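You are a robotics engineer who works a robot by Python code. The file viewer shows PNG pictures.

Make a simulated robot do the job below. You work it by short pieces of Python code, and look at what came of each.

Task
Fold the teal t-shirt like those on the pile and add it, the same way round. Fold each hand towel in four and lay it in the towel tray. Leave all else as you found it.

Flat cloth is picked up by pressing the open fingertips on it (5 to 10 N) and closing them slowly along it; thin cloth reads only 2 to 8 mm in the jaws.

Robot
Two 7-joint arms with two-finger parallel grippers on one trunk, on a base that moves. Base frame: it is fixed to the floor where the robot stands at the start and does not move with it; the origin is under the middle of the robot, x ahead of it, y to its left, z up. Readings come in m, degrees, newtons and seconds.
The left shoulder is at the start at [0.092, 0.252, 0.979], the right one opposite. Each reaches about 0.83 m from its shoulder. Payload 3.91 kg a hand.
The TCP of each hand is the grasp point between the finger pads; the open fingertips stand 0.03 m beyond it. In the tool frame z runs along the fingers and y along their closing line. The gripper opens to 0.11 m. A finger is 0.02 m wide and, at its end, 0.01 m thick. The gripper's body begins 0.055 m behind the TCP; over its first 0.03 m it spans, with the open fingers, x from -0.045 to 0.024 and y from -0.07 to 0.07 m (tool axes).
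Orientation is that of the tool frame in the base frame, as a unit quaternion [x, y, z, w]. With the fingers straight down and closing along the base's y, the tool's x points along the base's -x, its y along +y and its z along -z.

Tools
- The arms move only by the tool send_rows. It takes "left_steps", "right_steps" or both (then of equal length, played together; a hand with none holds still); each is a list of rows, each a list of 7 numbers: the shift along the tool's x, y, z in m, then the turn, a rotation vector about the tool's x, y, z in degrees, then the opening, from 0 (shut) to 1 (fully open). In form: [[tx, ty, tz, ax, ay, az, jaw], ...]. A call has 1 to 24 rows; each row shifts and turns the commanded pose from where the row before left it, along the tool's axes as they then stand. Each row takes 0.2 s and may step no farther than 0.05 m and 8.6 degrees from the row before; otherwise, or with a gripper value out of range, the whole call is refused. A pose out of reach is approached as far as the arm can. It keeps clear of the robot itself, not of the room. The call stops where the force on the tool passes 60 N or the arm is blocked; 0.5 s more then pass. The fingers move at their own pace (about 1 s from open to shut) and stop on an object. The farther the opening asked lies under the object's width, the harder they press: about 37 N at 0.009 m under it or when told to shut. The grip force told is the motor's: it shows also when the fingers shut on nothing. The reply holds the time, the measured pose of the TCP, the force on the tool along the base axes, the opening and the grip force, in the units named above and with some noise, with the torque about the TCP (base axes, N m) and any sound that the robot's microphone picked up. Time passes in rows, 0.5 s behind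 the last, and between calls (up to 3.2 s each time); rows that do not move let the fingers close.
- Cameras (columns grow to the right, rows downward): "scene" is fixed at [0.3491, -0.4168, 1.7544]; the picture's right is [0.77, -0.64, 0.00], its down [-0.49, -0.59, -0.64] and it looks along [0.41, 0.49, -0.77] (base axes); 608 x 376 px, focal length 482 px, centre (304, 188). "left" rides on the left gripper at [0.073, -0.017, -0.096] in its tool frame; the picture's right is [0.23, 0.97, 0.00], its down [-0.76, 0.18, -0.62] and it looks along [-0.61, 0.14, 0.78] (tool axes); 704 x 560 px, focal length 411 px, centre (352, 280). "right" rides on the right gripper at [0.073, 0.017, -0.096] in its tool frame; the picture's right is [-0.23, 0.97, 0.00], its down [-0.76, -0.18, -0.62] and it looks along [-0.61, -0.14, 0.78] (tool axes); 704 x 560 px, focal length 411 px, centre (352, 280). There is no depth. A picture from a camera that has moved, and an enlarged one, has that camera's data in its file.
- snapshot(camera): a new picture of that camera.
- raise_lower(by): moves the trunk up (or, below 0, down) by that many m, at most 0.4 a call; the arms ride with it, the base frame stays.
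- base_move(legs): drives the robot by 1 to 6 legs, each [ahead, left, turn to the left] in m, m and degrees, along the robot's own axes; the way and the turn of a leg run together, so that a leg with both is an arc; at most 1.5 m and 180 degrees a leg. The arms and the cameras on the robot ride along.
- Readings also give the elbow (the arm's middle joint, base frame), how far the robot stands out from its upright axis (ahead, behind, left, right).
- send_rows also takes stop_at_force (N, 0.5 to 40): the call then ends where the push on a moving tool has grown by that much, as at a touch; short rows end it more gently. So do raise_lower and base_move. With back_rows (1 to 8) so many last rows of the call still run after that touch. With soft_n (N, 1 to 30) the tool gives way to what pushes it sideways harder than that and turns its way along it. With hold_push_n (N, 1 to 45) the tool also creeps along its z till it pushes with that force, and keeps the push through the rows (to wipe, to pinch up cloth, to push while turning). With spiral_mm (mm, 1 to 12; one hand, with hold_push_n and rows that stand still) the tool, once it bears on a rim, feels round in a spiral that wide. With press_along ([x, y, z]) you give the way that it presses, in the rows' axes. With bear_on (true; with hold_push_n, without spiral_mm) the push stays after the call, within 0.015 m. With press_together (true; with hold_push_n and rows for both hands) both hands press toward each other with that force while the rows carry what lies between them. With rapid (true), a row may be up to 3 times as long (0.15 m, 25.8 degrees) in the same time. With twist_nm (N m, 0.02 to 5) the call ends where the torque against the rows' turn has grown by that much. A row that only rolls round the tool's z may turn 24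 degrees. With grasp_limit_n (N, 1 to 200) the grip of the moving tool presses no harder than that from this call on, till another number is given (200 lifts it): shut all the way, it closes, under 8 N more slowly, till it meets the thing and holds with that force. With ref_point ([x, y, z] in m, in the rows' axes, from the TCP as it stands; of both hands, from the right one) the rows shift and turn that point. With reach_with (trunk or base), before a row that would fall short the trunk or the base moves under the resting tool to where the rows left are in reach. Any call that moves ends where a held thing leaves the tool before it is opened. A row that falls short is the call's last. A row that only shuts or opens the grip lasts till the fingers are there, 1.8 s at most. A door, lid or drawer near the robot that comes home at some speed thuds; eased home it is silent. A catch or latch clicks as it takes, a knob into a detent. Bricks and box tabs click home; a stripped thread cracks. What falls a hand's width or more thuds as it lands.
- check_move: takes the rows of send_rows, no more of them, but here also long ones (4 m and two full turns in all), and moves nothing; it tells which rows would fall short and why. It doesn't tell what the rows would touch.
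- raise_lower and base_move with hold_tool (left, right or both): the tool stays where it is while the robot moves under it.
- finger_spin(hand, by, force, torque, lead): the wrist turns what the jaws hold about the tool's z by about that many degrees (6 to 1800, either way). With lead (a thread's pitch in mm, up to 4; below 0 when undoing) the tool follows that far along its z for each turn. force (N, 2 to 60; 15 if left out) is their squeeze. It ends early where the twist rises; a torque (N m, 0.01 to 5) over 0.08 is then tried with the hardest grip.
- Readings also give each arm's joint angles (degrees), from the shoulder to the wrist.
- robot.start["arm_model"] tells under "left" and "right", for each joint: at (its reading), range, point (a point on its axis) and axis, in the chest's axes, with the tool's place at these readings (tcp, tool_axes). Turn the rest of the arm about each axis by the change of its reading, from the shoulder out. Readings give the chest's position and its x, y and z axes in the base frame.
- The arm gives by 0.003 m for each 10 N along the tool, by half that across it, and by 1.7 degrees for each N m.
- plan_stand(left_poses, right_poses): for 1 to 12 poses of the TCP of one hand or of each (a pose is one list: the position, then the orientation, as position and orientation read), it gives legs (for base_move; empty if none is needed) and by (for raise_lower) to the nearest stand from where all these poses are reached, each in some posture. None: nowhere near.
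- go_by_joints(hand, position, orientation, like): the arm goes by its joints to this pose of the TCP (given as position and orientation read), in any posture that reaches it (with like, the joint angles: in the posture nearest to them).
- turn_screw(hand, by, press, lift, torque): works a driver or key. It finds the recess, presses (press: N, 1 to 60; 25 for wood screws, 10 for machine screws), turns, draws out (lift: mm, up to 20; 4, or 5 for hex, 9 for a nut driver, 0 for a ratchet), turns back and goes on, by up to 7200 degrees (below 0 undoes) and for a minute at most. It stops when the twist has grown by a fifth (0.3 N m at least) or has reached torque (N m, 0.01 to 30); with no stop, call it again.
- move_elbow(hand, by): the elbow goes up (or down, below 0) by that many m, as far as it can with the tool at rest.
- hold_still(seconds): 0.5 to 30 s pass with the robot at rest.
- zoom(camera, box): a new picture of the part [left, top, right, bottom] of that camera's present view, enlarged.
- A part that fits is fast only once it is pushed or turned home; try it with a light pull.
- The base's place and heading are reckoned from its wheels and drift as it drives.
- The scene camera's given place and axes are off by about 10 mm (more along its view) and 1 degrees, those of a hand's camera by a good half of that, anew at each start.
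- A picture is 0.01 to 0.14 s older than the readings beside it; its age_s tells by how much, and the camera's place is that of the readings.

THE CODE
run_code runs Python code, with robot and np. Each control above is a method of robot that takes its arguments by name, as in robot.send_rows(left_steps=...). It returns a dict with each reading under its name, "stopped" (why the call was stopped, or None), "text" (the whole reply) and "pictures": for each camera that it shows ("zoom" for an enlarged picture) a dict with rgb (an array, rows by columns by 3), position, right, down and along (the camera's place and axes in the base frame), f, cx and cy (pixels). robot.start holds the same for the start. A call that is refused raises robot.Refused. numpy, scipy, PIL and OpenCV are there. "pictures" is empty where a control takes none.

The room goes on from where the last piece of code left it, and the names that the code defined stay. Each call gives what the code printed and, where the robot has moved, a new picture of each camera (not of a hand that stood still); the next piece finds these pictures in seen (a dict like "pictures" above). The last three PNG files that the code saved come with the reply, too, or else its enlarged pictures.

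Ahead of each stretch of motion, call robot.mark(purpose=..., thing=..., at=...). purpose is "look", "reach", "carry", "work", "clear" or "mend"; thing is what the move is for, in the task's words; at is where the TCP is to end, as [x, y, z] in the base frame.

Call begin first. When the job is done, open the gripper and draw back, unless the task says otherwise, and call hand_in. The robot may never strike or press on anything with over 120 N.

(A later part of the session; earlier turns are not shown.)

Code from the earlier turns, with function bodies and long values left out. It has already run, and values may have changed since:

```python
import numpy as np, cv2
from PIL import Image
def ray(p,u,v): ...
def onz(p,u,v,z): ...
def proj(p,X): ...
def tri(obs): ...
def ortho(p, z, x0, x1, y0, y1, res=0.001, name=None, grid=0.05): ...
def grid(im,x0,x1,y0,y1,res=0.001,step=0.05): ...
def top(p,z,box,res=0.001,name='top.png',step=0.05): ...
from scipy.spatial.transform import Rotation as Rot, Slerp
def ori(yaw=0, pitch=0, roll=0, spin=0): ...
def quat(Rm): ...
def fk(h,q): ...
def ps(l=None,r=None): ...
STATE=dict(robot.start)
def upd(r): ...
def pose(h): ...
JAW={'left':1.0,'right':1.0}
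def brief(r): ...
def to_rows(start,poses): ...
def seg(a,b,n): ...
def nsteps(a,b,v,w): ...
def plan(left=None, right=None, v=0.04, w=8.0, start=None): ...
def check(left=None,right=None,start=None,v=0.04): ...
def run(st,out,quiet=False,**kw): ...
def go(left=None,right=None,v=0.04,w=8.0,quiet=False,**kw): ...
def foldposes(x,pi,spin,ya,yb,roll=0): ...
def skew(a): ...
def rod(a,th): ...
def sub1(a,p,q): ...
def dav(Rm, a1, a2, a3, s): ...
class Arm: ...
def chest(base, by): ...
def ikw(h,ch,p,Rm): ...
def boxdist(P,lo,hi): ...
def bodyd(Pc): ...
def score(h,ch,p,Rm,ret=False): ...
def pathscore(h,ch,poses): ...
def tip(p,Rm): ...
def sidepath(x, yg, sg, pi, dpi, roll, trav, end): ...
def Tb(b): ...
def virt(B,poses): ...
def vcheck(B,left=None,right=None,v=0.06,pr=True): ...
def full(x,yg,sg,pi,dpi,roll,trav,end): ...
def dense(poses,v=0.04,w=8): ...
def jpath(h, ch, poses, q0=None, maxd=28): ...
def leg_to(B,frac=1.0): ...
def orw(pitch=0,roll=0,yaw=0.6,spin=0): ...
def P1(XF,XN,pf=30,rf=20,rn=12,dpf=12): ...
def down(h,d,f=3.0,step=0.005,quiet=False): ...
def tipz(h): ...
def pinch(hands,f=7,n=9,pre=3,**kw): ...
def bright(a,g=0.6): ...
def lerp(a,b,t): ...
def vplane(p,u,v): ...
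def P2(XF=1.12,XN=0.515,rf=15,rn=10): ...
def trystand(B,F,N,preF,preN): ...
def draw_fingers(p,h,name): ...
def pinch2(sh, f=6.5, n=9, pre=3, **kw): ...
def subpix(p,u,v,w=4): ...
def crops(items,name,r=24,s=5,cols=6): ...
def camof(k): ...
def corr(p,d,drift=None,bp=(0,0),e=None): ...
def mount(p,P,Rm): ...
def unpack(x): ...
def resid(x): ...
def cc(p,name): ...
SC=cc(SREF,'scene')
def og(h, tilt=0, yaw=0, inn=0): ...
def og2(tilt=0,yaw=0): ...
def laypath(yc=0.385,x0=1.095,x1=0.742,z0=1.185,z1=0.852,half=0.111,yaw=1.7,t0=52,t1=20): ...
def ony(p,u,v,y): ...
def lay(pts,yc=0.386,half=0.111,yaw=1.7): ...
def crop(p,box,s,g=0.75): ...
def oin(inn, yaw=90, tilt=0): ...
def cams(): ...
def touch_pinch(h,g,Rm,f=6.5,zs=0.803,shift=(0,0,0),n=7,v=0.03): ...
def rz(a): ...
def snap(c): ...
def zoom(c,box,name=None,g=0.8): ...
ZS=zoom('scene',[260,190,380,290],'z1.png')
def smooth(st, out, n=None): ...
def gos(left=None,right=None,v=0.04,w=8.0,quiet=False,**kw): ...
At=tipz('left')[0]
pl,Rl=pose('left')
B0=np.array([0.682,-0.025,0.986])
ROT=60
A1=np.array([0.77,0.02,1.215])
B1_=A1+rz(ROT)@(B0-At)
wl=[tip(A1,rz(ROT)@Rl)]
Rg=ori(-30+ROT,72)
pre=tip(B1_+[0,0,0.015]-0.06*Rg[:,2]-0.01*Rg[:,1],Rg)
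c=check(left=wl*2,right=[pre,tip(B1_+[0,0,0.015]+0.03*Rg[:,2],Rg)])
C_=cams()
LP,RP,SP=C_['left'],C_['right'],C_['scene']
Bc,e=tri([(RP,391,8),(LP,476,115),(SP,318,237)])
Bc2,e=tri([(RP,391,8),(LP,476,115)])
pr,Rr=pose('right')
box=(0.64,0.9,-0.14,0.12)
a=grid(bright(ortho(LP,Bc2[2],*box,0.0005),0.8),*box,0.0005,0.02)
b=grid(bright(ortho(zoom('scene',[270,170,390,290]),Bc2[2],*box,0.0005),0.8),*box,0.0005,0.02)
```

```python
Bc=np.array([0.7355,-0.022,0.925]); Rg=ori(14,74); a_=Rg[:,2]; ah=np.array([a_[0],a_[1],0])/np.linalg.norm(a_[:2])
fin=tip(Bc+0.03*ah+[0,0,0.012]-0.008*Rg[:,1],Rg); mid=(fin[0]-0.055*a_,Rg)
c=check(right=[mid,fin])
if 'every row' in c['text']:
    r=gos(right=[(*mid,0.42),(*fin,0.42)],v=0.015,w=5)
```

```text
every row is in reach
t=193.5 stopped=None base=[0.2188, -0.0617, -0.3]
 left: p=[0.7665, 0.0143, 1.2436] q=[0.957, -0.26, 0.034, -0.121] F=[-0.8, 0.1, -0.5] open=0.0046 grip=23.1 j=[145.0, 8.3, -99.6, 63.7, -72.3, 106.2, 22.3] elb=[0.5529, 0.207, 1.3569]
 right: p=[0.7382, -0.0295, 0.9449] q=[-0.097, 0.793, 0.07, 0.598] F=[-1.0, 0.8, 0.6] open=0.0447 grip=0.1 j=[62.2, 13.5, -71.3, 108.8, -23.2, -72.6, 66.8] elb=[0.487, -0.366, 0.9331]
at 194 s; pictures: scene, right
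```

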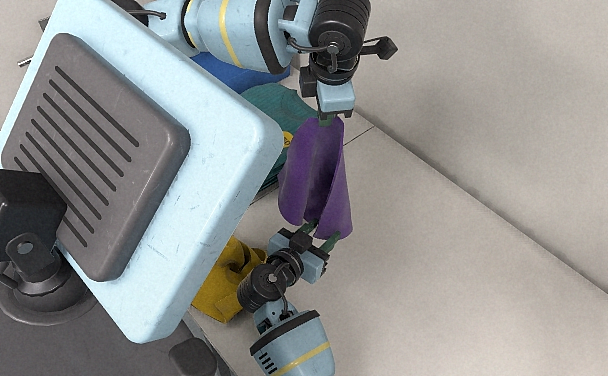

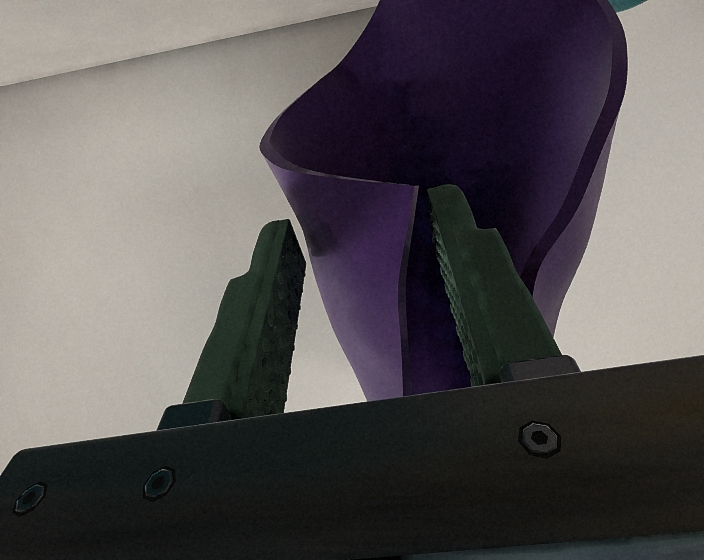

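```python
RP=snap('right'); ZL=zoom('left',[380,20,620,220],'z1.png'); Image.fromarray(bright(RP['rgb'],0.7)).save('z2.png')
```

```text
at 195 s; pictures: z1.png, z2.png
```

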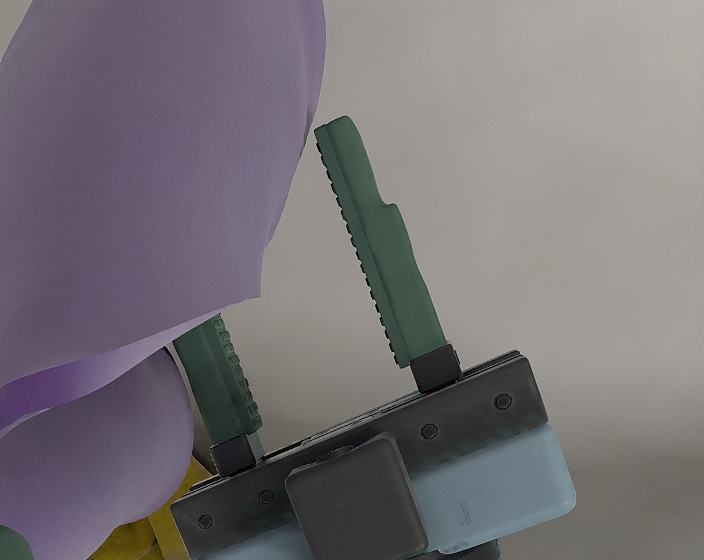

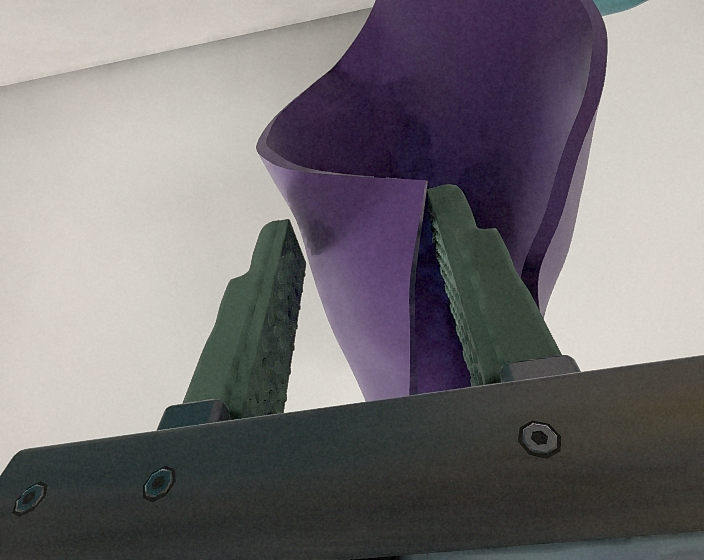

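```python
def shut(*hands,quiet=False):
    r=upd(robot.send_rows(**{h+'_steps':[[0,0,0,0,0,0,0.0]]*2 for h in hands}))
    for h in hands: JAW[h]=0.0
    if not quiet: brief(r)
    return r
r=shut('right')
print('span',np.linalg.norm(tipz('left')[0]-tipz('right')[0]))
def oL(t=0,inn=30,yaw=0): return (Rot.from_euler('z',yaw,degrees=True)*Rot.from_euler('y',-t,degrees=True)).as_matrix()@ori(90,-inn)
def oR(t=0,inn=0,yaw=0): return (Rot.from_euler('z',yaw,degrees=True)*Rot.from_euler('y',-t,degrees=True)).as_matrix()@ori(90,inn)
wl=[tip((0.74,0.04,1.17),ori(120,-12)),tip((0.70,0.05,1.08),oL())]
wr=[tip((0.73,-0.12,1.0),ori(50,40)),tip((0.70,-0.205,1.08),oR())]
c=check(left=wl,right=wr)
if 'every row' in c['text'] and STATE['right_opening']>0.001:
    robot.mark(purpose='work',thing='purple hand towel',at=[float(x) for x in wr[-1][0]])
    r=gos(left=wl,right=wr,v=0.03,w=7)
```

```text
t=200.6 stopped=None base=[0.2188, -0.0617, -0.3]
 left: p=[0.7665, 0.0143, 1.2436] q=[0.957, -0.26, 0.034, -0.121] F=[-0.7, 0.2, -0.6] open=0.0046 grip=23.1 j=[145.0, 8.3, -99.6, 63.7, -72.3, 106.2, 22.3] elb=[0.5529, 0.207, 1.3569]
 right: p=[0.739, -0.0291, 0.9447] q=[-0.098, 0.793, 0.07, 0.598] F=[-1.1, 0.7, 0.4] open=0.0035 grip=13.7 j=[62.2, 13.4, -71.2, 108.7, -23.1, -72.5, 66.7] elb=[0.487, -0.3649, 0.933]
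span 0.28144050151090066
every row is in reach
t=205.7 stopped=None base=[0.2188, -0.0617, -0.3]
 left: p=[0.6999, 0.064, 1.106] q=[0.685, -0.681, 0.183, 0.182] F=[-0.4, 0.2, -0.1] open=0.0046 grip=23.1 j=[120.4, 45.8, -84.9, 104.5, -66.7, 73.1, -30.9] elb=[0.522, 0.4063, 1.2181]
 right: p=[0.6999, -0.2061, 1.1093] q=[-0.706, 0.708, 0.001, 0.001] F=[-0.1, 0.2, -0.3] open=0.0033 grip=13.2 j=[120.8, 32.9, -80.7, 99.1, 99.5, -102.3, -22.2] elb=[0.5591, -0.4721, 1.228]
at 206 s; pictures: scene, right, left
```

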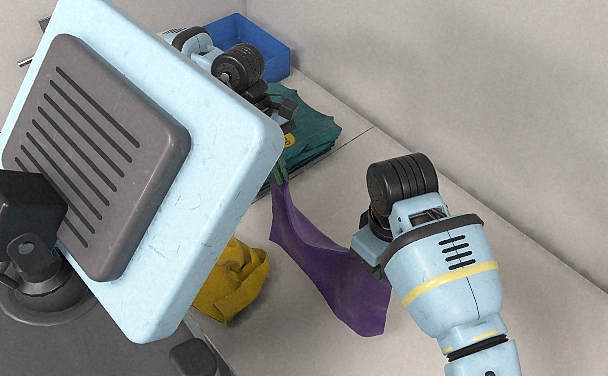

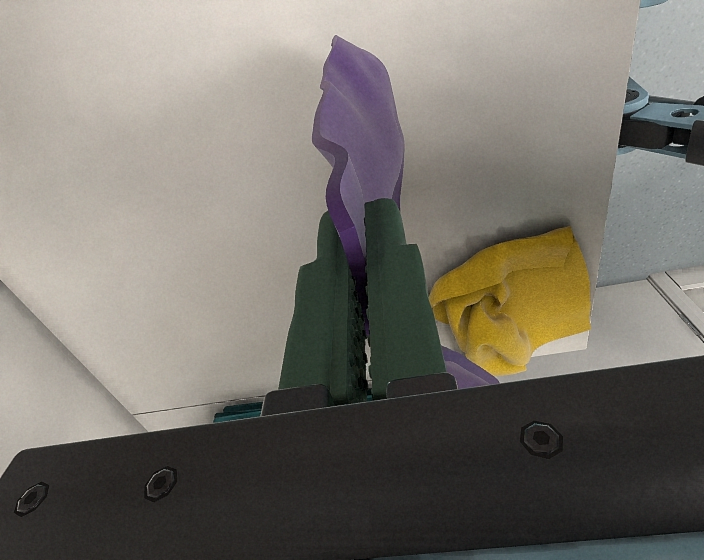

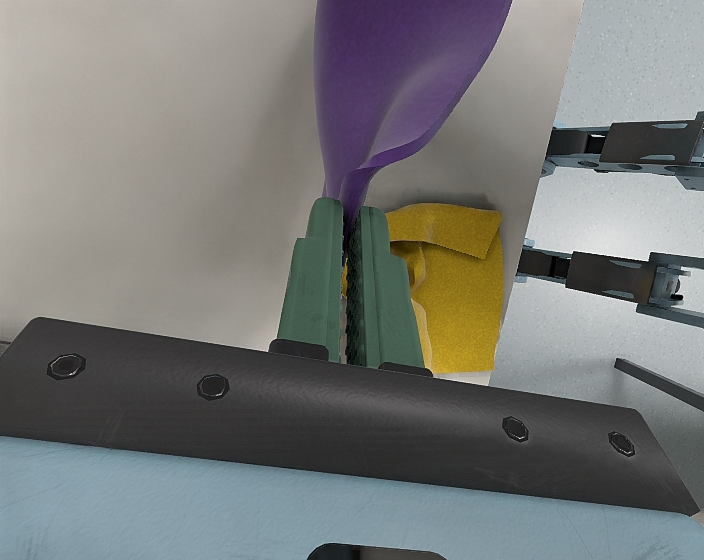

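```python
r=go(left=[tip((0.70,0.06,1.08),oL())],right=[tip((0.70,-0.217,1.08),oR())],v=0.004)
r=upd(robot.hold_still(seconds=1.5)); brief(r)
ZS=zoom('scene',[250,160,430,350],'z1.png')
```

```text
t=207.8 stopped=None base=[0.2188, -0.0617, -0.3]
 left: p=[0.6996, 0.075, 1.1063] q=[-0.683, 0.684, -0.182, -0.182] F=[-0.3, 0.3, -0.2] open=0.0046 grip=22.5 j=[120.1, 47.2, -84.5, 104.5, -66.2, 74.0, -32.4] elb=[0.5171, 0.412, 1.216]
 right: p=[0.6998, -0.2168, 1.1098] q=[0.708, -0.706, -0.001, -0.002] F=[-0.1, 0.6, -0.1] open=0.0033 grip=12.9 j=[120.6, 34.5, -80.3, 99.8, 99.4, -102.6, -23.5] elb=[0.554, -0.4798, 1.2269]
t=209.4 stopped=None base=[0.2188, -0.0617, -0.3]
 left: p=[0.6997, 0.0751, 1.1063] q=[-0.683, 0.684, -0.182, -0.182] F=[-0.3, 0.2, -0.1] open=0.0046 grip=22.6 j=[120.2, 47.2, -84.5, 104.5, -66.2, 74.0, -32.5] elb=[0.5171, 0.412, 1.216]
 right: p=[0.6998, -0.2165, 1.1097] q=[0.708, -0.706, -0.001, -0.002] F=[-0.1, 0.6, -0.1] open=0.0033 grip=13.5 j=[120.6, 34.5, -80.4, 99.8, 99.4, -102.6, -23.5] elb=[0.554, -0.4798, 1.2269]
at 209 s; pictures: scene, right, left, z1.png
```

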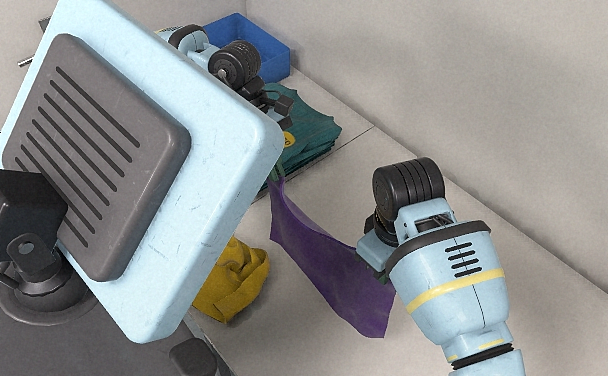

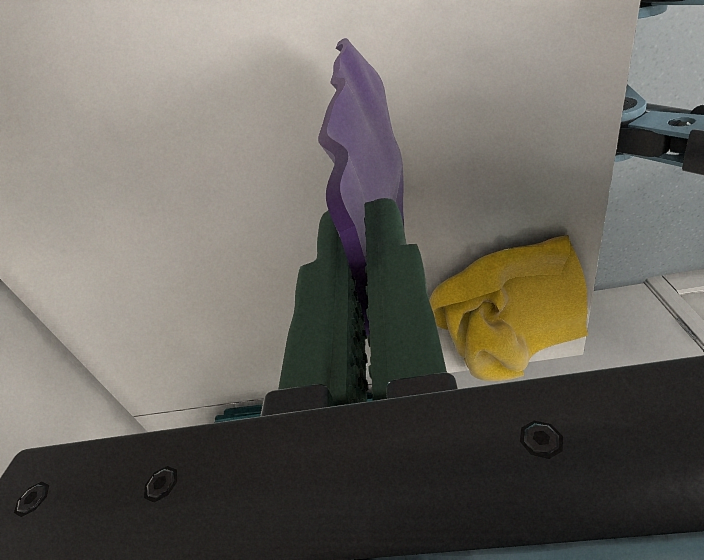

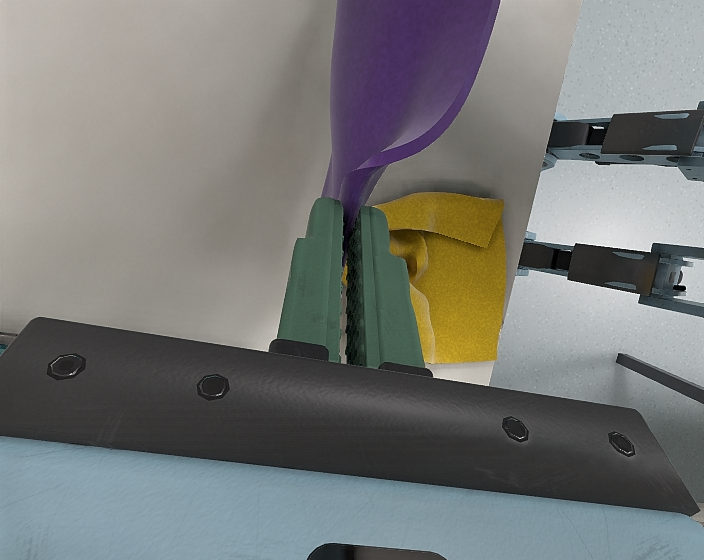

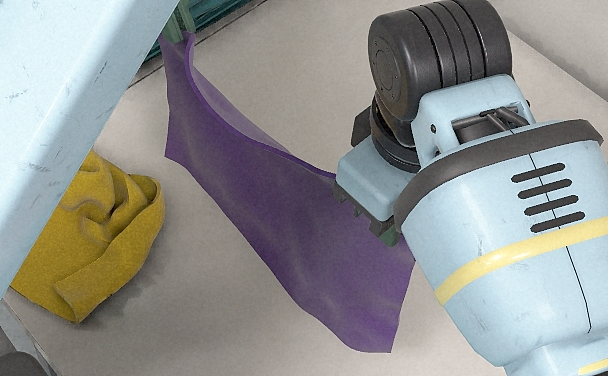

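```python
C_=cams(); LP,RP,SP=C_['left'],C_['right'],C_['scene']
def onx(p,u,v,x):
    o,d=ray(p,u,v); return o+d*(x-o[0])/d[0]
print('C',tri([(SP,384,337),(RP,345,40)]), onx(SP,384,337,0.70))
print('D',onx(SP,270,239,0.70),onx(SP,270,239,0.68), 'mid bottom',onx(SP,320,294,0.69))
```

```text
C (array([ 0.7018, -0.2481,  0.917 ]), [array([1.2, 1. ]), array([1.7, 4.7])]) [ 0.7    -0.2462  0.9207]
D [0.7    0.1005 0.8356] [0.68   0.0705 0.8888] mid bottom [ 0.69   -0.085   0.8572]
at 209 s; pictures: none, as the robot has not moved
```

```python
ZT=0.801; yl,yr=0.062,-0.219
def two(pts):
    # (xl,hl,xr,hr,tilt,innL)
    return [tip((a,yl,ZT+b),oL(t,i)) for a,b,c,d,t,i in pts],[tip((c,yr,ZT+d),oR(t)) for a,b,c,d,t,i in pts]
wl,wr=two([(0.70,0.225,0.70,0.185,0,30),(0.745,0.19,0.745,0.155,0,28),(0.865,0.095,0.855,0.07,0,20)])
c=check(left=wl,right=wr)
if 'every row' in c['text']:
    r=gos(left=wl,right=wr,v=0.02)
    ZS=zoom('scene',[270,180,470,350],'z1.png')
```

```text
every row is in reach
t=214.5 stopped=None base=[0.2188, -0.0617, -0.3]
 left: p=[0.8648, 0.0712, 0.9249] q=[-0.696, 0.696, -0.125, -0.124] F=[-0.7, 0.2, -0.1] open=0.0046 grip=23.2 j=[105.6, 20.3, -91.3, 52.1, -75.0, 72.8, -61.4] elb=[0.5909, 0.275, 1.14]
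 right: p=[0.8548, -0.219, 0.9013] q=[-0.707, 0.707, -0.001, -0.002] F=[-0.1, 0.5, 0.1] open=0.0033 grip=13.7 j=[103.5, 15.5, -89.2, 52.1, 84.1, -83.8, -53.4] elb=[0.5929, -0.376, 1.1288]
at 215 s; pictures: scene, right, left, z1.png
```

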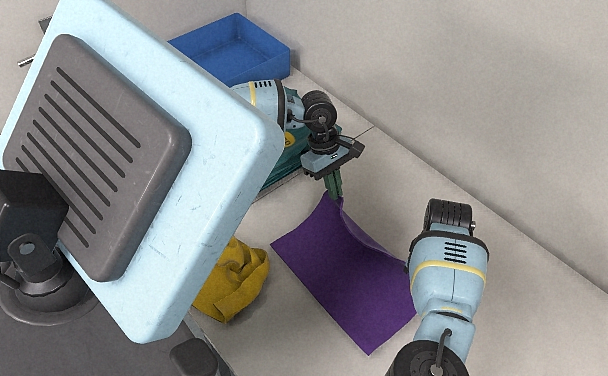

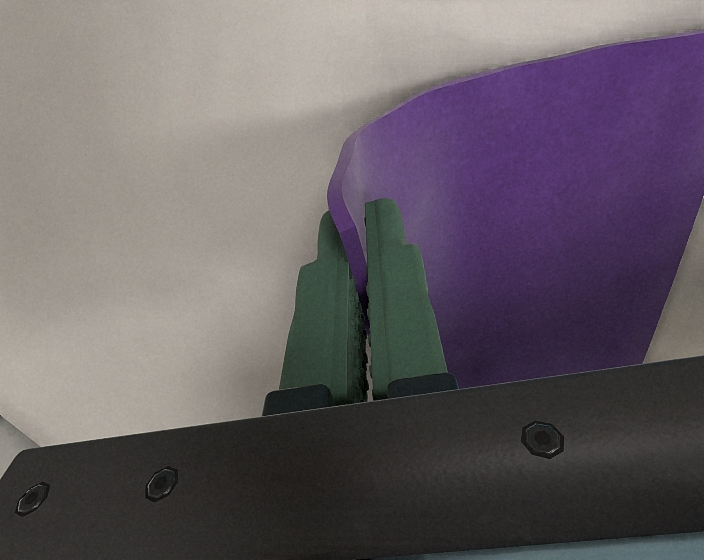

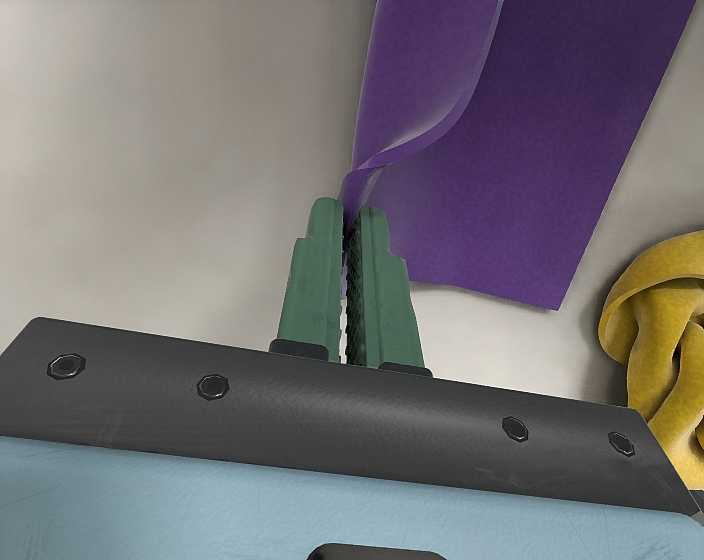

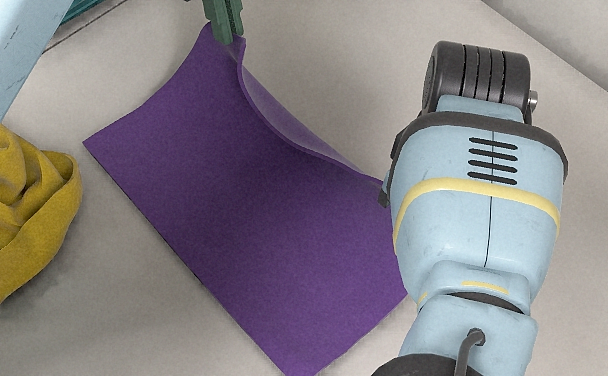

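```python
C_=cams(); LP,RP,SP=C_['left'],C_['right'],C_['scene']
Dn=onz(LP,559,311,0.803); print('D',Dn,onz(SP,270,245,0.803)); Cn=onz(SP,368,356,0.803); print('C',Cn,np.linalg.norm(Cn-onz(SP,270,245,0.803)))
print('edge R',onz(RP,703,197,0.803),onz(RP,645,360,0.803),onz(RP,703,33,0.803),onz(RP,600,46,0.803))
box=(0.62,0.95,-0.32,0.16)
Image.fromarray(np.hstack([grid(bright(ortho(p,0.803,*box,0.001),0.8),*box) for p in (LP,SP,RP)])).save('t1.png')
```

```text
D [0.7005 0.1055 0.803 ] [0.7021 0.1054 0.803 ]
C [ 0.6953 -0.2293  0.803 ] 0.3347488801606791
edge R [ 0.6912 -0.1585  0.803 ] [ 0.6951 -0.0317  0.803 ] [ 0.7115 -0.2371  0.803 ] [ 0.7507 -0.2418  0.803 ]
at 215 s; pictures: t1.png
```

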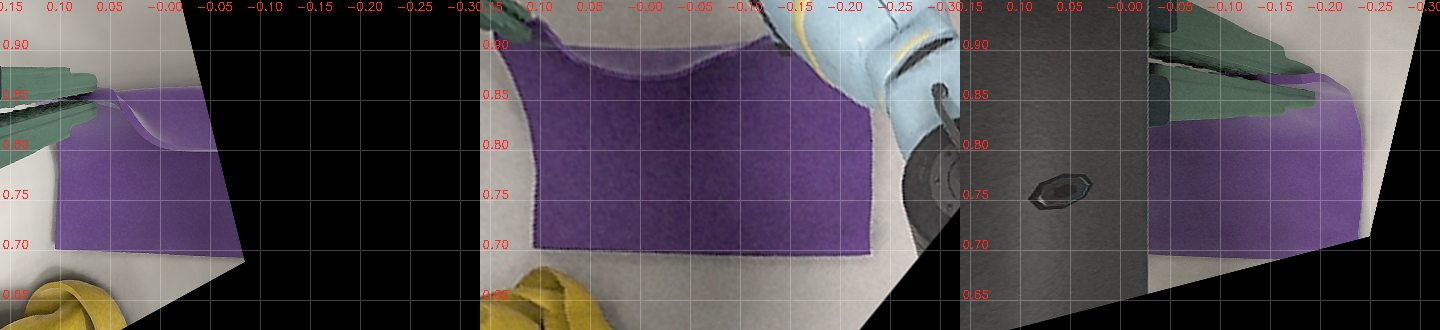

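```python
yl,yr=0.071,-0.211
wl,wr=two([(0.81,0.085,0.805,0.068,15,18),(0.76,0.05,0.762,0.045,32,12),(0.731,0.018,0.735,0.017,42,8)])
c=check(left=wl,right=wr)
if 'every row' in c['text']:
    robot.mark(purpose='work',thing='purple hand towel',at=[float(x) for x in wr[-1][0]])
    r=gos(left=wl,right=wr,v=0.018)
    ZS=zoom('scene',[250,190,450,360],'z1.png')
```

```text
every row is in reach
t=218.3 stopped=None base=[0.2189, -0.0617, -0.3]
 left: p=[0.712, 0.0759, 0.8413] q=[-0.641, 0.677, -0.298, 0.205] F=[-0.2, -0.3, -0.1] open=0.0044 grip=22.2 j=[95.3, 40.9, -107.7, 117.6, -161.2, 63.9, 8.1] elb=[0.5271, 0.385, 1.0921]
 right: p=[0.7145, -0.2113, 0.8408] q=[-0.659, 0.661, -0.253, 0.254] F=[-0.3, 0.9, 0.4] open=0.0033 grip=13.1 j=[91.5, 38.4, -102.9, 116.2, 19.5, -74.3, 5.2] elb=[0.525, -0.4991, 1.0738]
at 218 s; pictures: scene, right, left, z1.png
```

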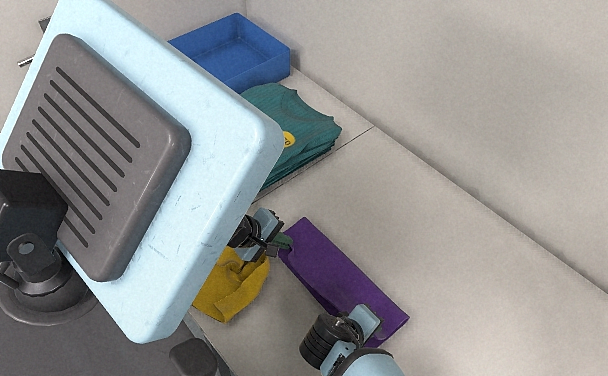

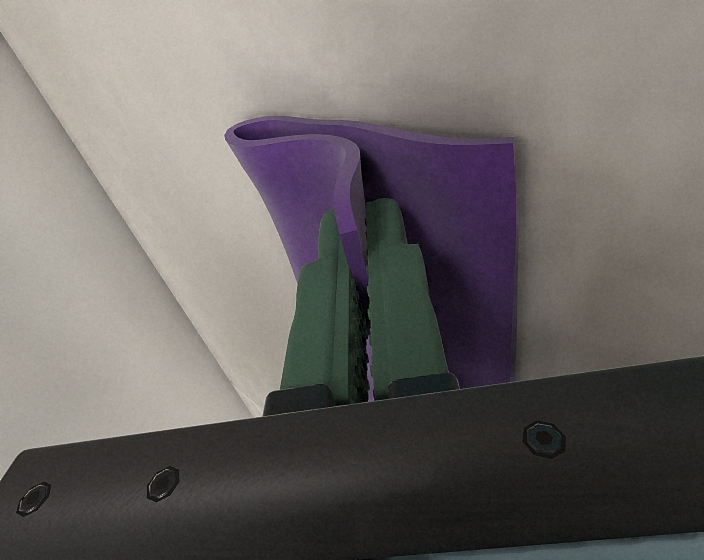

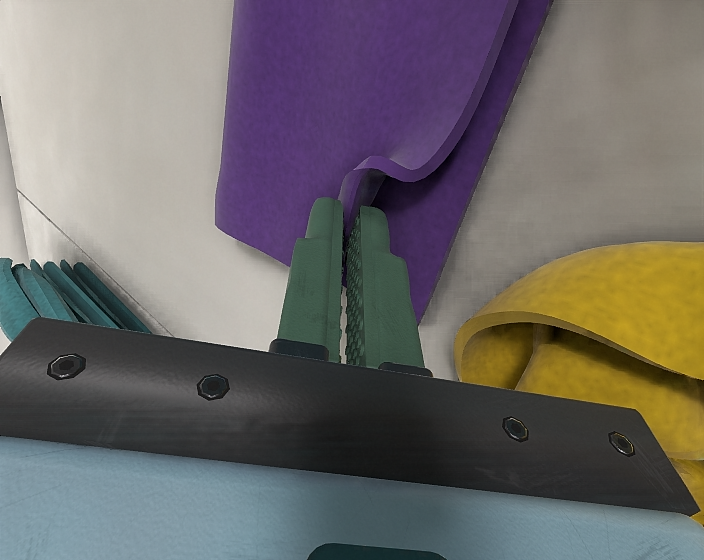

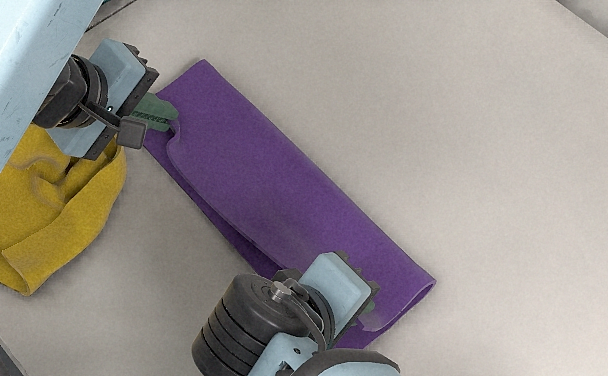

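```python
C_=cams(); LP,RP,SP=C_['left'],C_['right'],C_['scene']
print('R: fold',onz(RP,225,135,0.809),'free',onz(RP,515,139,0.803))
print('L: fold',onz(LP,216,226,0.809),'free',onz(LP,421,324,0.803),onz(LP,553,2,0.803),'top edge',onz(LP,517,2,0.812),onz(LP,440,165,0.815))
print(tri([(LP,490,80),(ZS,195,196)]))
box=(0.62,0.9,-0.32,0.16)
Image.fromarray(np.hstack([grid(bright(ortho(p,0.807,*box,0.0008),0.8),*box,0.0008) for p in (LP,ZS)])).save('t1.png')
```

```text
R: fold [ 0.8207 -0.2364  0.809 ] free [ 0.6885 -0.2412  0.803 ]
L: fold [0.8238 0.1151 0.809 ] free [0.6967 0.1022 0.803 ] [ 0.6949 -0.0078  0.803 ] top edge [ 0.7009 -0.0052  0.812 ] [0.7055 0.0397 0.815 ]
(array([0.7225, 0.0133, 0.7525]), [array([5.8, 0.9]), array([ 1.5, -1.7])])
at 218 s; pictures: t1.png
```

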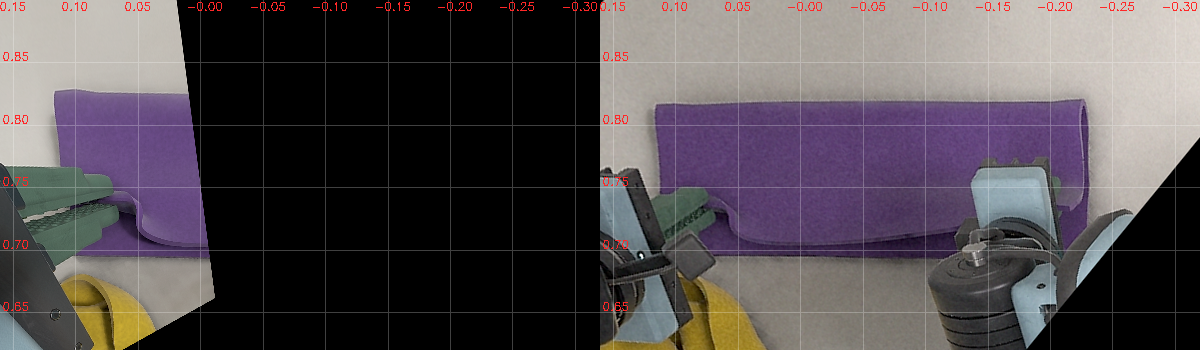

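```python
def release(hs,op=0.022,back=0.045,side=None,then=None,v=0.04):
    W={}
    for h in hs:
        p,Rm=pose(h); y=Rm[:,1]*np.sign(Rm[2,1]) if abs(Rm[2,1])>0.15 else np.zeros(3)
        s=np.array(side[h]) if side else np.zeros(3)
        p1=p+y*op*0.3; W[h]=[(p1,Rm,op/0.11),(p1,Rm,op/0.11),(p1,Rm,op/0.11),(p1-back*Rm[:,2]+s,Rm,op/0.11)]+(then[h] if then else [])
    c=check(**W)
    if 'every row' not in c['text']: return None
    n=len(next(iter(W.values())))
    return go(**W,v=[0.02,0.02,0.02,0.012]+[v]*(n-4))
wl,wr=two([(0.728,0.018,0.727,0.017,42,8)])
r=go(left=wl,right=wr,v=0.004,quiet=True)
robot.mark(purpose='clear',thing='purple hand towel',at=[0.62,-0.33,1.0])
r=release(['left','right'],side={'left':(0,0.012,0.005),'right':(0,-0.012,0.005)},then={'left':[tip((0.74,0.02,0.96),ori(20,0))+(0.5,)],'right':[((0.64,-0.36,1.03),ori(45,0),0.35)]})
```

```text
every row is in reach
t=223.1 stopped=None base=[0.2188, -0.0617, -0.3]
 left: p=[0.7405, 0.0197, 0.9899] q=[-0.174, 0.985, 0.0, 0.002] F=[-0.2, 0.4, -0.1] open=0.0554 grip=0.0 j=[123.4, 21.3, -105.7, 88.8, -79.3, 78.8, -94.7] elb=[0.587, 0.2819, 1.2339]
 right: p=[0.6391, -0.3591, 1.0299] q=[-0.385, 0.923, 0.002, 0.002] F=[0.0, 0.3, 0.2] open=0.0385 grip=0.1 j=[108.6, 62.5, -78.3, 119.2, 92.8, -97.9, 11.2] elb=[0.4461, -0.5969, 1.1751]
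at 223 s; pictures: scene, right, left
```

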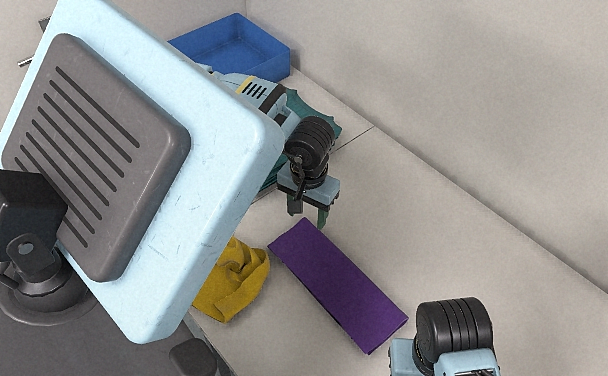

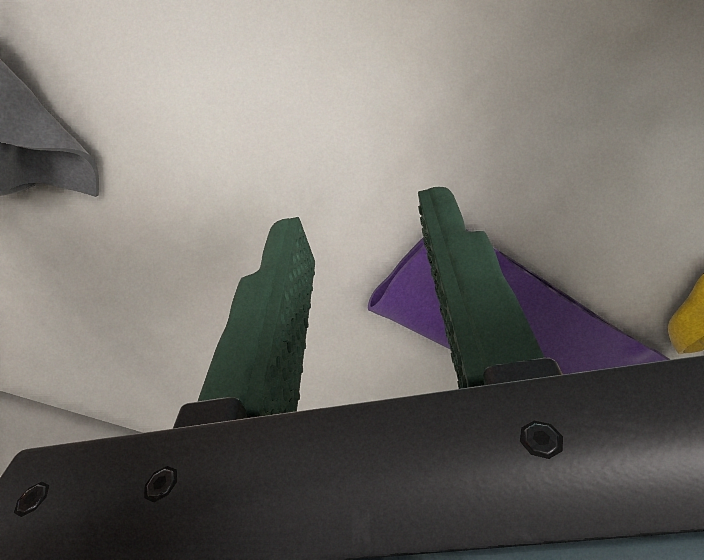

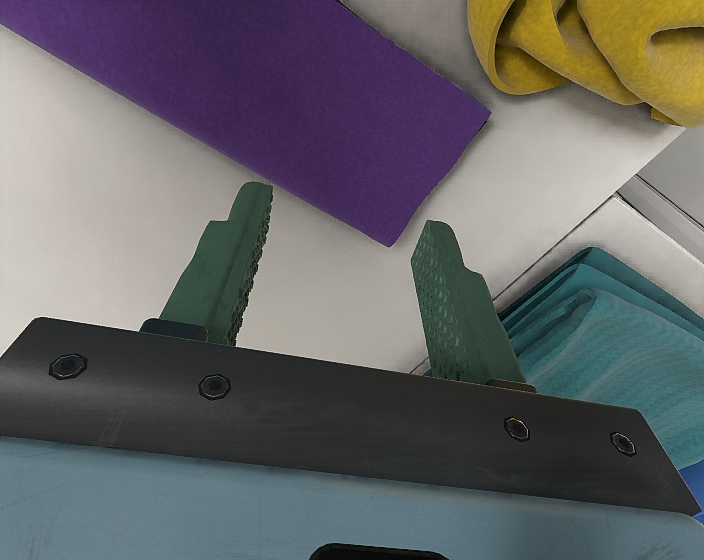

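```python
C_=cams(); LP,RP,SP=C_['left'],C_['right'],C_['scene']
ZS=zoom('scene',[250,200,430,370],'z1.png')
box=(0.62,0.9,-0.32,0.16)
Image.fromarray(np.hstack([grid(bright(ortho(p,0.808,*box,0.0008),0.8),*box,0.0008) for p in (LP,ZS)])).save('t1.png')
def minelb(B,p,Rm,by=0.2,h='left'):
    o=score(h,chest(B,by),p,Rm,True)
    if o is None: return None
    Q,s,E,W=o; k=(s>0.015)&(Q[:,5]>0)&(Q[:,0]>60)&(E[:,2]>1.1)
    if not k.any(): return None
    i=np.where(k)[0][E[k,1].argmin()]; return round(E[i,1],2),round(E[k,1].max(),2),round(E[i,2],2)
for B in ((0.25,0.32,0),(0.30,0.41,0),(0.30,0.41,-15),(0.35,0.45,0),(0.35,0.45,-15),(0.35,0.45,-30),(0.40,0.48,-15),(0.40,0.48,-30),(0.30,0.41,-30)):
    print(B,[minelb(B,*tip((x,0.71,z),og2(t))) for x,z,t in ((0.80,0.825,5),(0.94,0.96,15),(0.99,0.825,25),(1.12,0.96,45))])
```

```text
(0.25, 0.32, 0) [(np.float64(0.49), np.float64(0.83), np.float64(1.2)), (np.float64(0.53), np.float64(0.76), np.float64(1.18)), None, None]
(0.3, 0.41, 0) [(np.float64(0.88), np.float64(0.91), np.float64(1.23)), (np.float64(0.83), np.float64(0.87), np.float64(1.29)), (np.float64(0.58), np.float64(0.84), np.float64(1.19)), (np.float64(0.6), np.float64(0.78), np.float64(1.14))]
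(0.3, 0.41, -15) [(np.float64(0.92), np.float64(0.93), np.float64(1.19)), (np.float64(0.48), np.float64(0.89), np.float64(1.27)), (np.float64(0.49), np.float64(0.87), np.float64(1.11)), (np.float64(0.52), np.float64(0.84), np.float64(1.14))]
(0.35, 0.45, 0) [(np.float64(0.91), np.float64(0.96), np.float64(1.24)), (np.float64(0.87), np.float64(0.92), np.float64(1.31)), (np.float64(0.85), np.float64(0.89), np.float64(1.21)), (np.float64(0.82), np.float64(0.86), np.float64(1.25))]
(0.35, 0.45, -15) [(np.float64(0.95), np.float64(0.97), np.float64(1.2)), (np.float64(0.53), np.float64(0.94), np.float64(1.35)), (np.float64(0.89), np.float64(0.92), np.float64(1.21)), (np.float64(0.86), np.float64(0.89), np.float64(1.25))]
(0.35, 0.45, -30) [(np.float64(0.47), np.float64(0.96), np.float64(1.24)), (np.float64(0.42), np.float64(0.94), np.float64(1.17)), (np.float64(0.51), np.float64(0.92), np.float64(1.25)), (np.float64(0.45), np.float64(0.9), np.float64(1.13))]
(0.4, 0.48, -15) [(np.float64(0.98), np.float64(0.99), np.float64(1.19)), (np.float64(0.96), np.float64(0.97), np.float64(1.26)), (np.float64(0.93), np.float64(0.96), np.float64(1.2)), (np.float64(0.91), np.float64(0.94), np.float64(1.25))]
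(0.4, 0.48, -30) [None, (np.float64(0.97), np.float64(0.97), np.float64(1.23)), (np.float64(0.48), np.float64(0.53), np.float64(1.23)), (np.float64(0.49), np.float64(0.6), np.float64(1.29))]
(0.3, 0.41, -30) [(np.float64(0.52), np.float64(0.92), np.float64(1.29)), (np.float64(0.43), np.float64(0.89), np.float64(1.17)), (np.float64(0.45), np.float64(0.87), np.float64(1.1)), (np.float64(0.47), np.float64(0.85), np.float64(1.14))]
at 223 s; pictures: z1.png, t1.png
```

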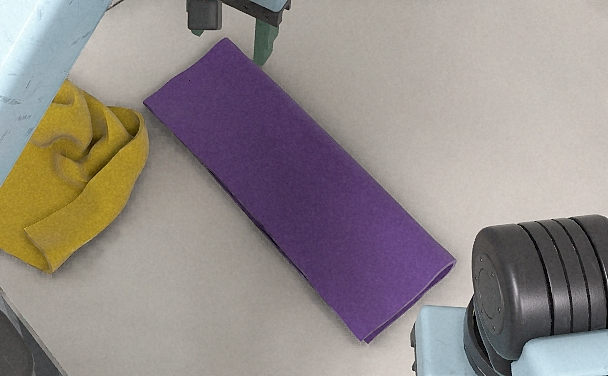

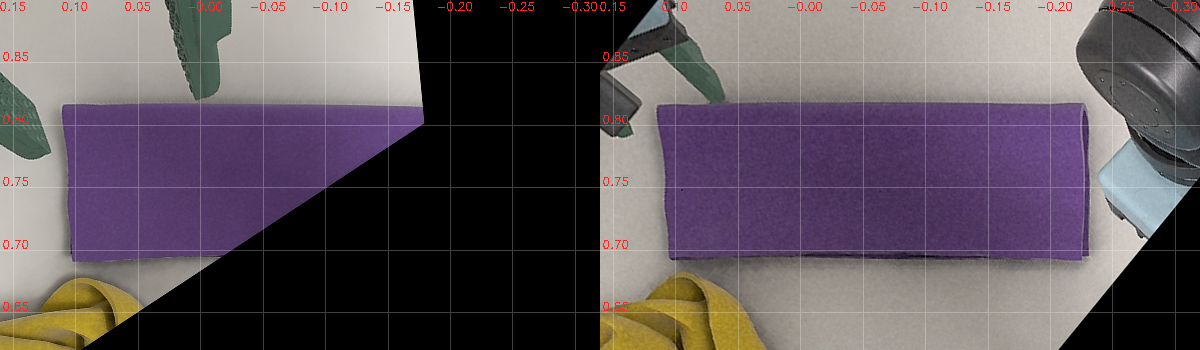

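```python
def pinch3(h,f=7,end=0.022,dv=0.005,pre=2):
    # slow closing to 'end', then one order to shut
    o0=JAW[h]*0.11; n=max(1,int(round((o0-end)/dv))); js=np.linspace(o0,end,n+1)[1:]/0.11
    rows=[[0,0,0,0,0,0,float(JAW[h])]]*pre+[[0.0006*(-1)**i,0,0,0,0,0,float(j)] for i,j in enumerate(js)]+[[0,0,0,0,0,0,0.0]]*2
    r=upd(robot.send_rows(**{h+'_steps':rows},hold_push_n=f)); JAW[h]=0.0; brief(r); return r
def touch(h,g,Rm,zs,jaw,v=0.035,via=None,f=2.5):
    r=go(**{h:(via or [])+[tip((g[0],g[1],zs+0.016),Rm)+(jaw,)]},v=v,quiet=True)
    r=go(**{h:[tip((g[0],g[1],zs-0.012),Rm)]},v=0.005,stop_at_force=f,quiet=True); print('touch',tipz(h),r['stopped'] is not None)
robot.mark(purpose='reach',thing='purple hand towel',at=[0.756,-0.062,0.835])
touch('left',(0.756,-0.062),ori(0.5),0.808,0.06/0.11)
r=pinch3('left',f=7.5,end=0.025)
```

```text
touch (array([ 0.7557, -0.061 ,  0.8082]), np.float64(0.8081800607377526)) True
t=229.9 stopped=None base=[0.2188, -0.0617, -0.3]
 left: p=[0.755, -0.0621, 0.8372] q=[-0.003, 1.0, -0.005, 0.0] F=[-0.6, -1.1, 6.2] open=0.0084 grip=32.5 j=[105.8, 4.4, -108.9, 67.0, -88.1, 69.1, -116.0] elb=[0.6013, 0.1851, 1.133]
 right: p=[0.6388, -0.3595, 1.0295] q=[-0.385, 0.923, 0.001, 0.002] F=[-0.1, 0.4, 0.2] open=0.0385 grip=0.0 j=[108.6, 62.5, -78.4, 119.3, 92.6, -97.9, 11.1] elb=[0.4461, -0.597, 1.1741]
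at 230 s; pictures: scene, left
```

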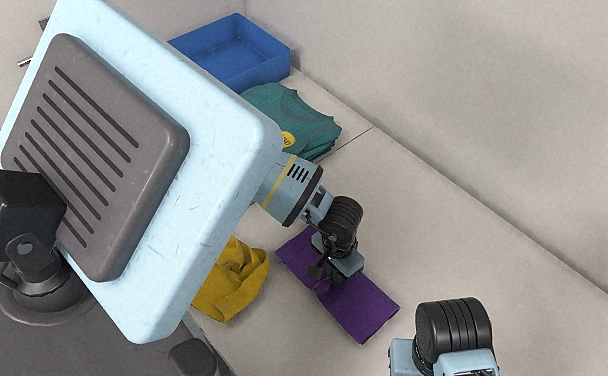

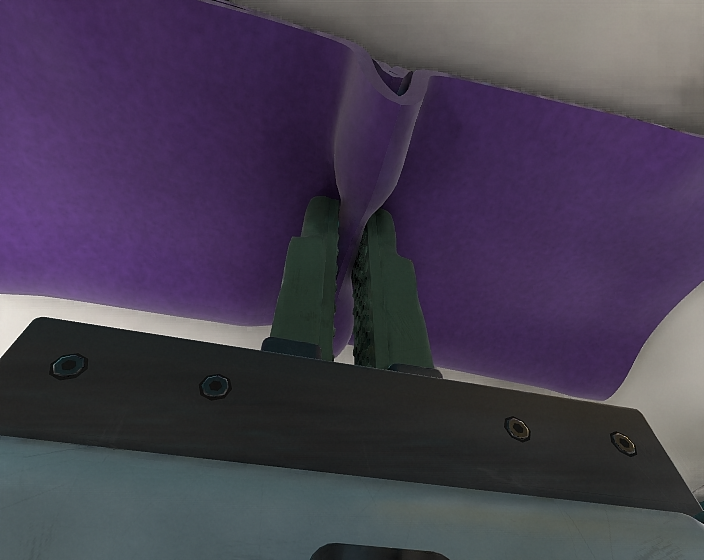

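```python
B5=(0.273,0.378,0)
pl,Rl=pose('left')
carry=tip((1.085,0.675,1.08),og2(52,1.7))
far=[tip((1.125,0.703,0.965),og2(60,1.7)),tip((0.985,0.70,0.827),og2(25,1.7))]
vc=virt(B5,[carry])[0]
wl=[(pl+[0,0,0.10],Rl),(pl+[0.03,0.03,0.2],ori(25,5,8)),vc]
c=check(left=wl+virt(B5,far),v=0.05)
for p in [carry]+far: print(minelb(B5,*p))
if 'every row' in c['text']:
    robot.mark(purpose='carry',thing='purple hand towel',at=[float(x) for x in far[-1][0]])
    r=gos(left=wl,v=0.03)
    ZS=zoom('scene',[250,0,450,170],'z1.png')
```

```text
every row is in reach
(np.float64(0.55), np.float64(0.78), np.float64(1.12))
(np.float64(0.59), np.float64(0.74), np.float64(1.12))
(np.float64(0.55), np.float64(0.79), np.float64(1.15))
t=236.8 stopped=None base=[0.2189, -0.0617, -0.3]
 left: p=[1.007, 0.2301, 1.0962] q=[0.644, -0.627, 0.304, -0.316] F=[-0.4, -0.1, -0.6] open=0.0081 grip=31.5 j=[122.0, 30.7, -104.3, 57.8, -110.5, 43.0, -47.4] elb=[0.568, 0.3329, 1.2242]
 right: p=[0.6393, -0.3595, 1.0294] q=[-0.385, 0.923, 0.001, 0.002] F=[-0.2, 0.6, 0.2] open=0.0385 grip=0.0 j=[108.5, 62.5, -78.4, 119.2, 92.6, -97.8, 11.1] elb=[0.4461, -0.5971, 1.1749]
at 237 s; pictures: scene, left, z1.png
```

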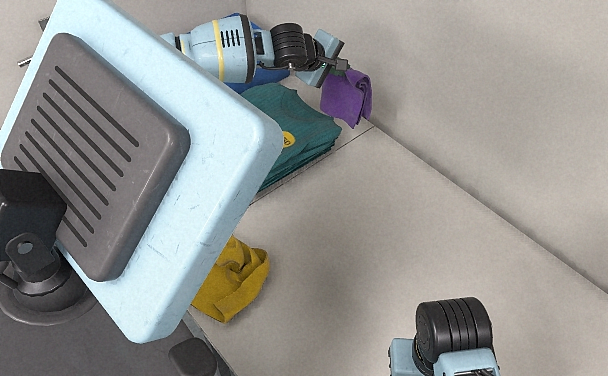

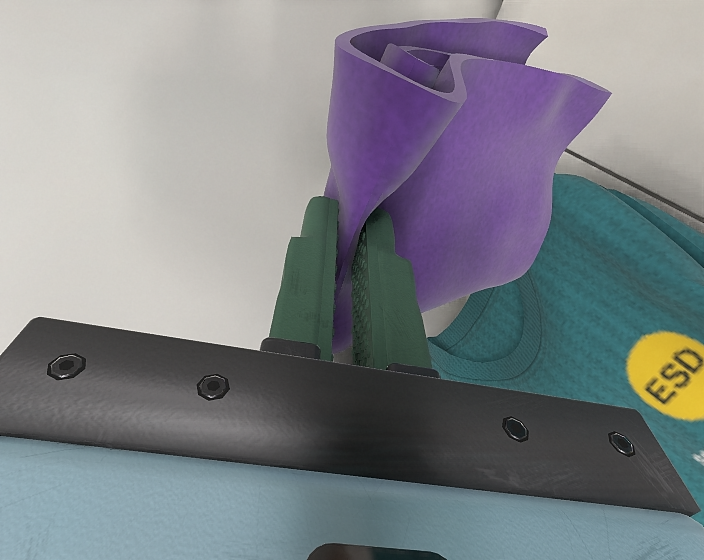

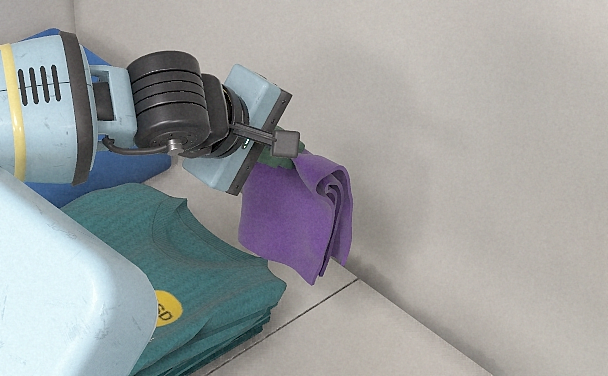

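```python
def drive(pts):
    # pts: world (x,y,heading) stops
    keep=list(STATE['robot x, y, heading']); legs=[]
    for p in pts:
        legs.append(leg_to(p)); STATE['robot x, y, heading']=list(p)
    STATE['robot x, y, heading']=keep
    r=upd(robot.base_move(legs=legs)); brief(r); return r
r=drive([(0.208,0.30,0),B5])
print(r['stands out'])
ZS=zoom('scene',[130,0,330,140],'z1.png')
```

```text
t=242.2 stopped=None base=[0.2758, 0.3759, -0.8]
 left: p=[1.0633, 0.6659, 1.0969] q=[0.642, -0.629, 0.304, -0.315] F=[-0.4, -0.2, -0.3] open=0.0081 grip=31.8 j=[122.0, 30.7, -104.3, 57.7, -110.5, 43.0, -47.4] elb=[0.625, 0.7712, 1.224]
 right: p=[0.6936, 0.0772, 1.0294] q=[-0.383, 0.924, 0.001, 0.003] F=[-0.1, 0.3, 0.2] open=0.0385 grip=0.1 j=[108.5, 62.5, -78.4, 119.2, 92.6, -97.8, 11.1] elb=[0.4988, -0.1591, 1.1749]
[0.82, 0.28, 0.47, 0.6]
at 242 s; pictures: scene, right, left, z1.png
```

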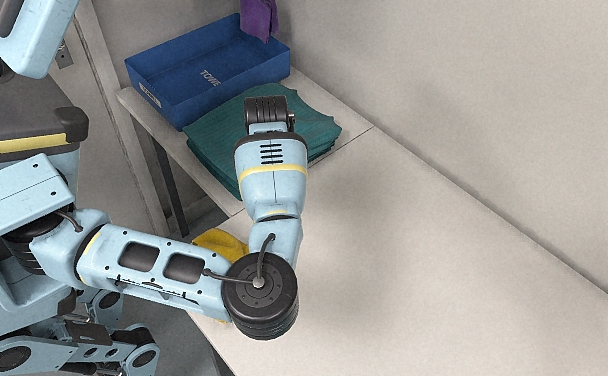

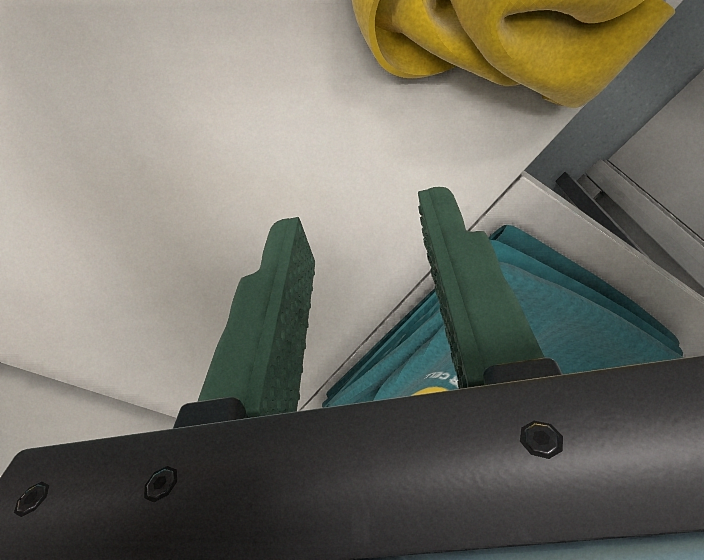

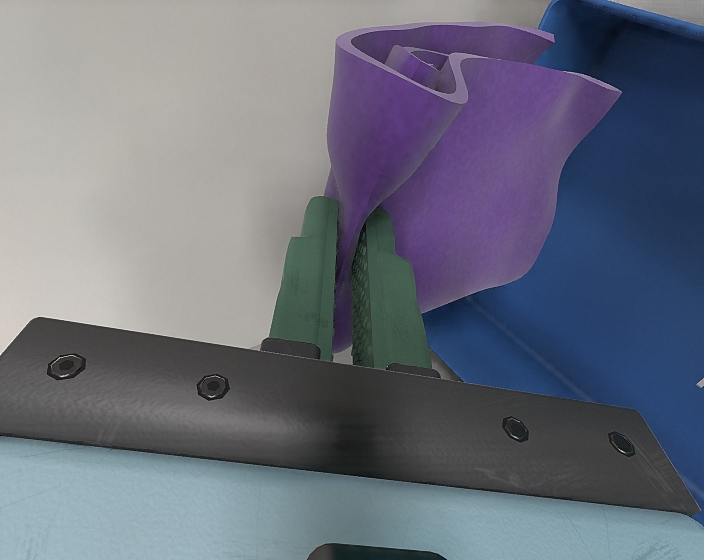

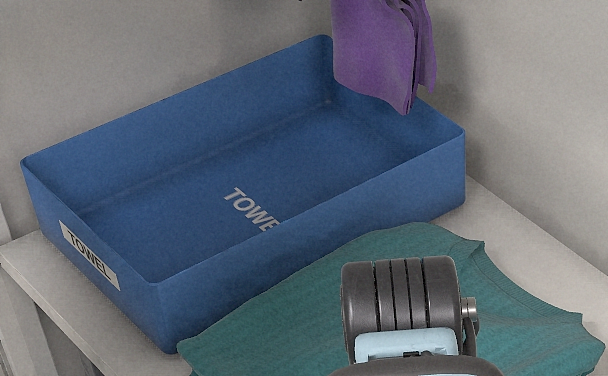

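```python
C_=cams(); LP,RP,SP=C_['left'],C_['right'],C_['scene']
print('near half corner',tri([(LP,620,92),(ZS,404,114)])); print('far half corner',tri([(LP,553,38),(ZS,428,94)])); print('left corner',tri([(LP,527,272),(ZS,335,80)]))
print('tip',tipz('left'))
print('side table corner',onz(RP,524,173,0.8),onz(SC,230.5,217,0.8))
print('tray far right rim',onz(LP,553,0,0.895))
```

```text
near half corner (array([1.0764, 0.6099, 0.936 ]), [array([-2.3, -2.7]), array([-1.4,  0.5])])
far half corner (array([1.1067, 0.5995, 0.9562]), [array([3.2, 2.6]), array([ 1.5, -1. ])])
left corner (array([1.0643, 0.72  , 0.9297]), [array([1.2, 3.1]), array([1.9, 0. ])])
tip (array([1.0869, 0.6666, 1.0784]), np.float64(1.0783454607852752))
side table corner [0.6809 0.231  0.8   ] [0.677  0.2337 0.8   ]
tray far right rim [1.152 0.585 0.895]
at 242 s; pictures: none, as the robot has not moved
```

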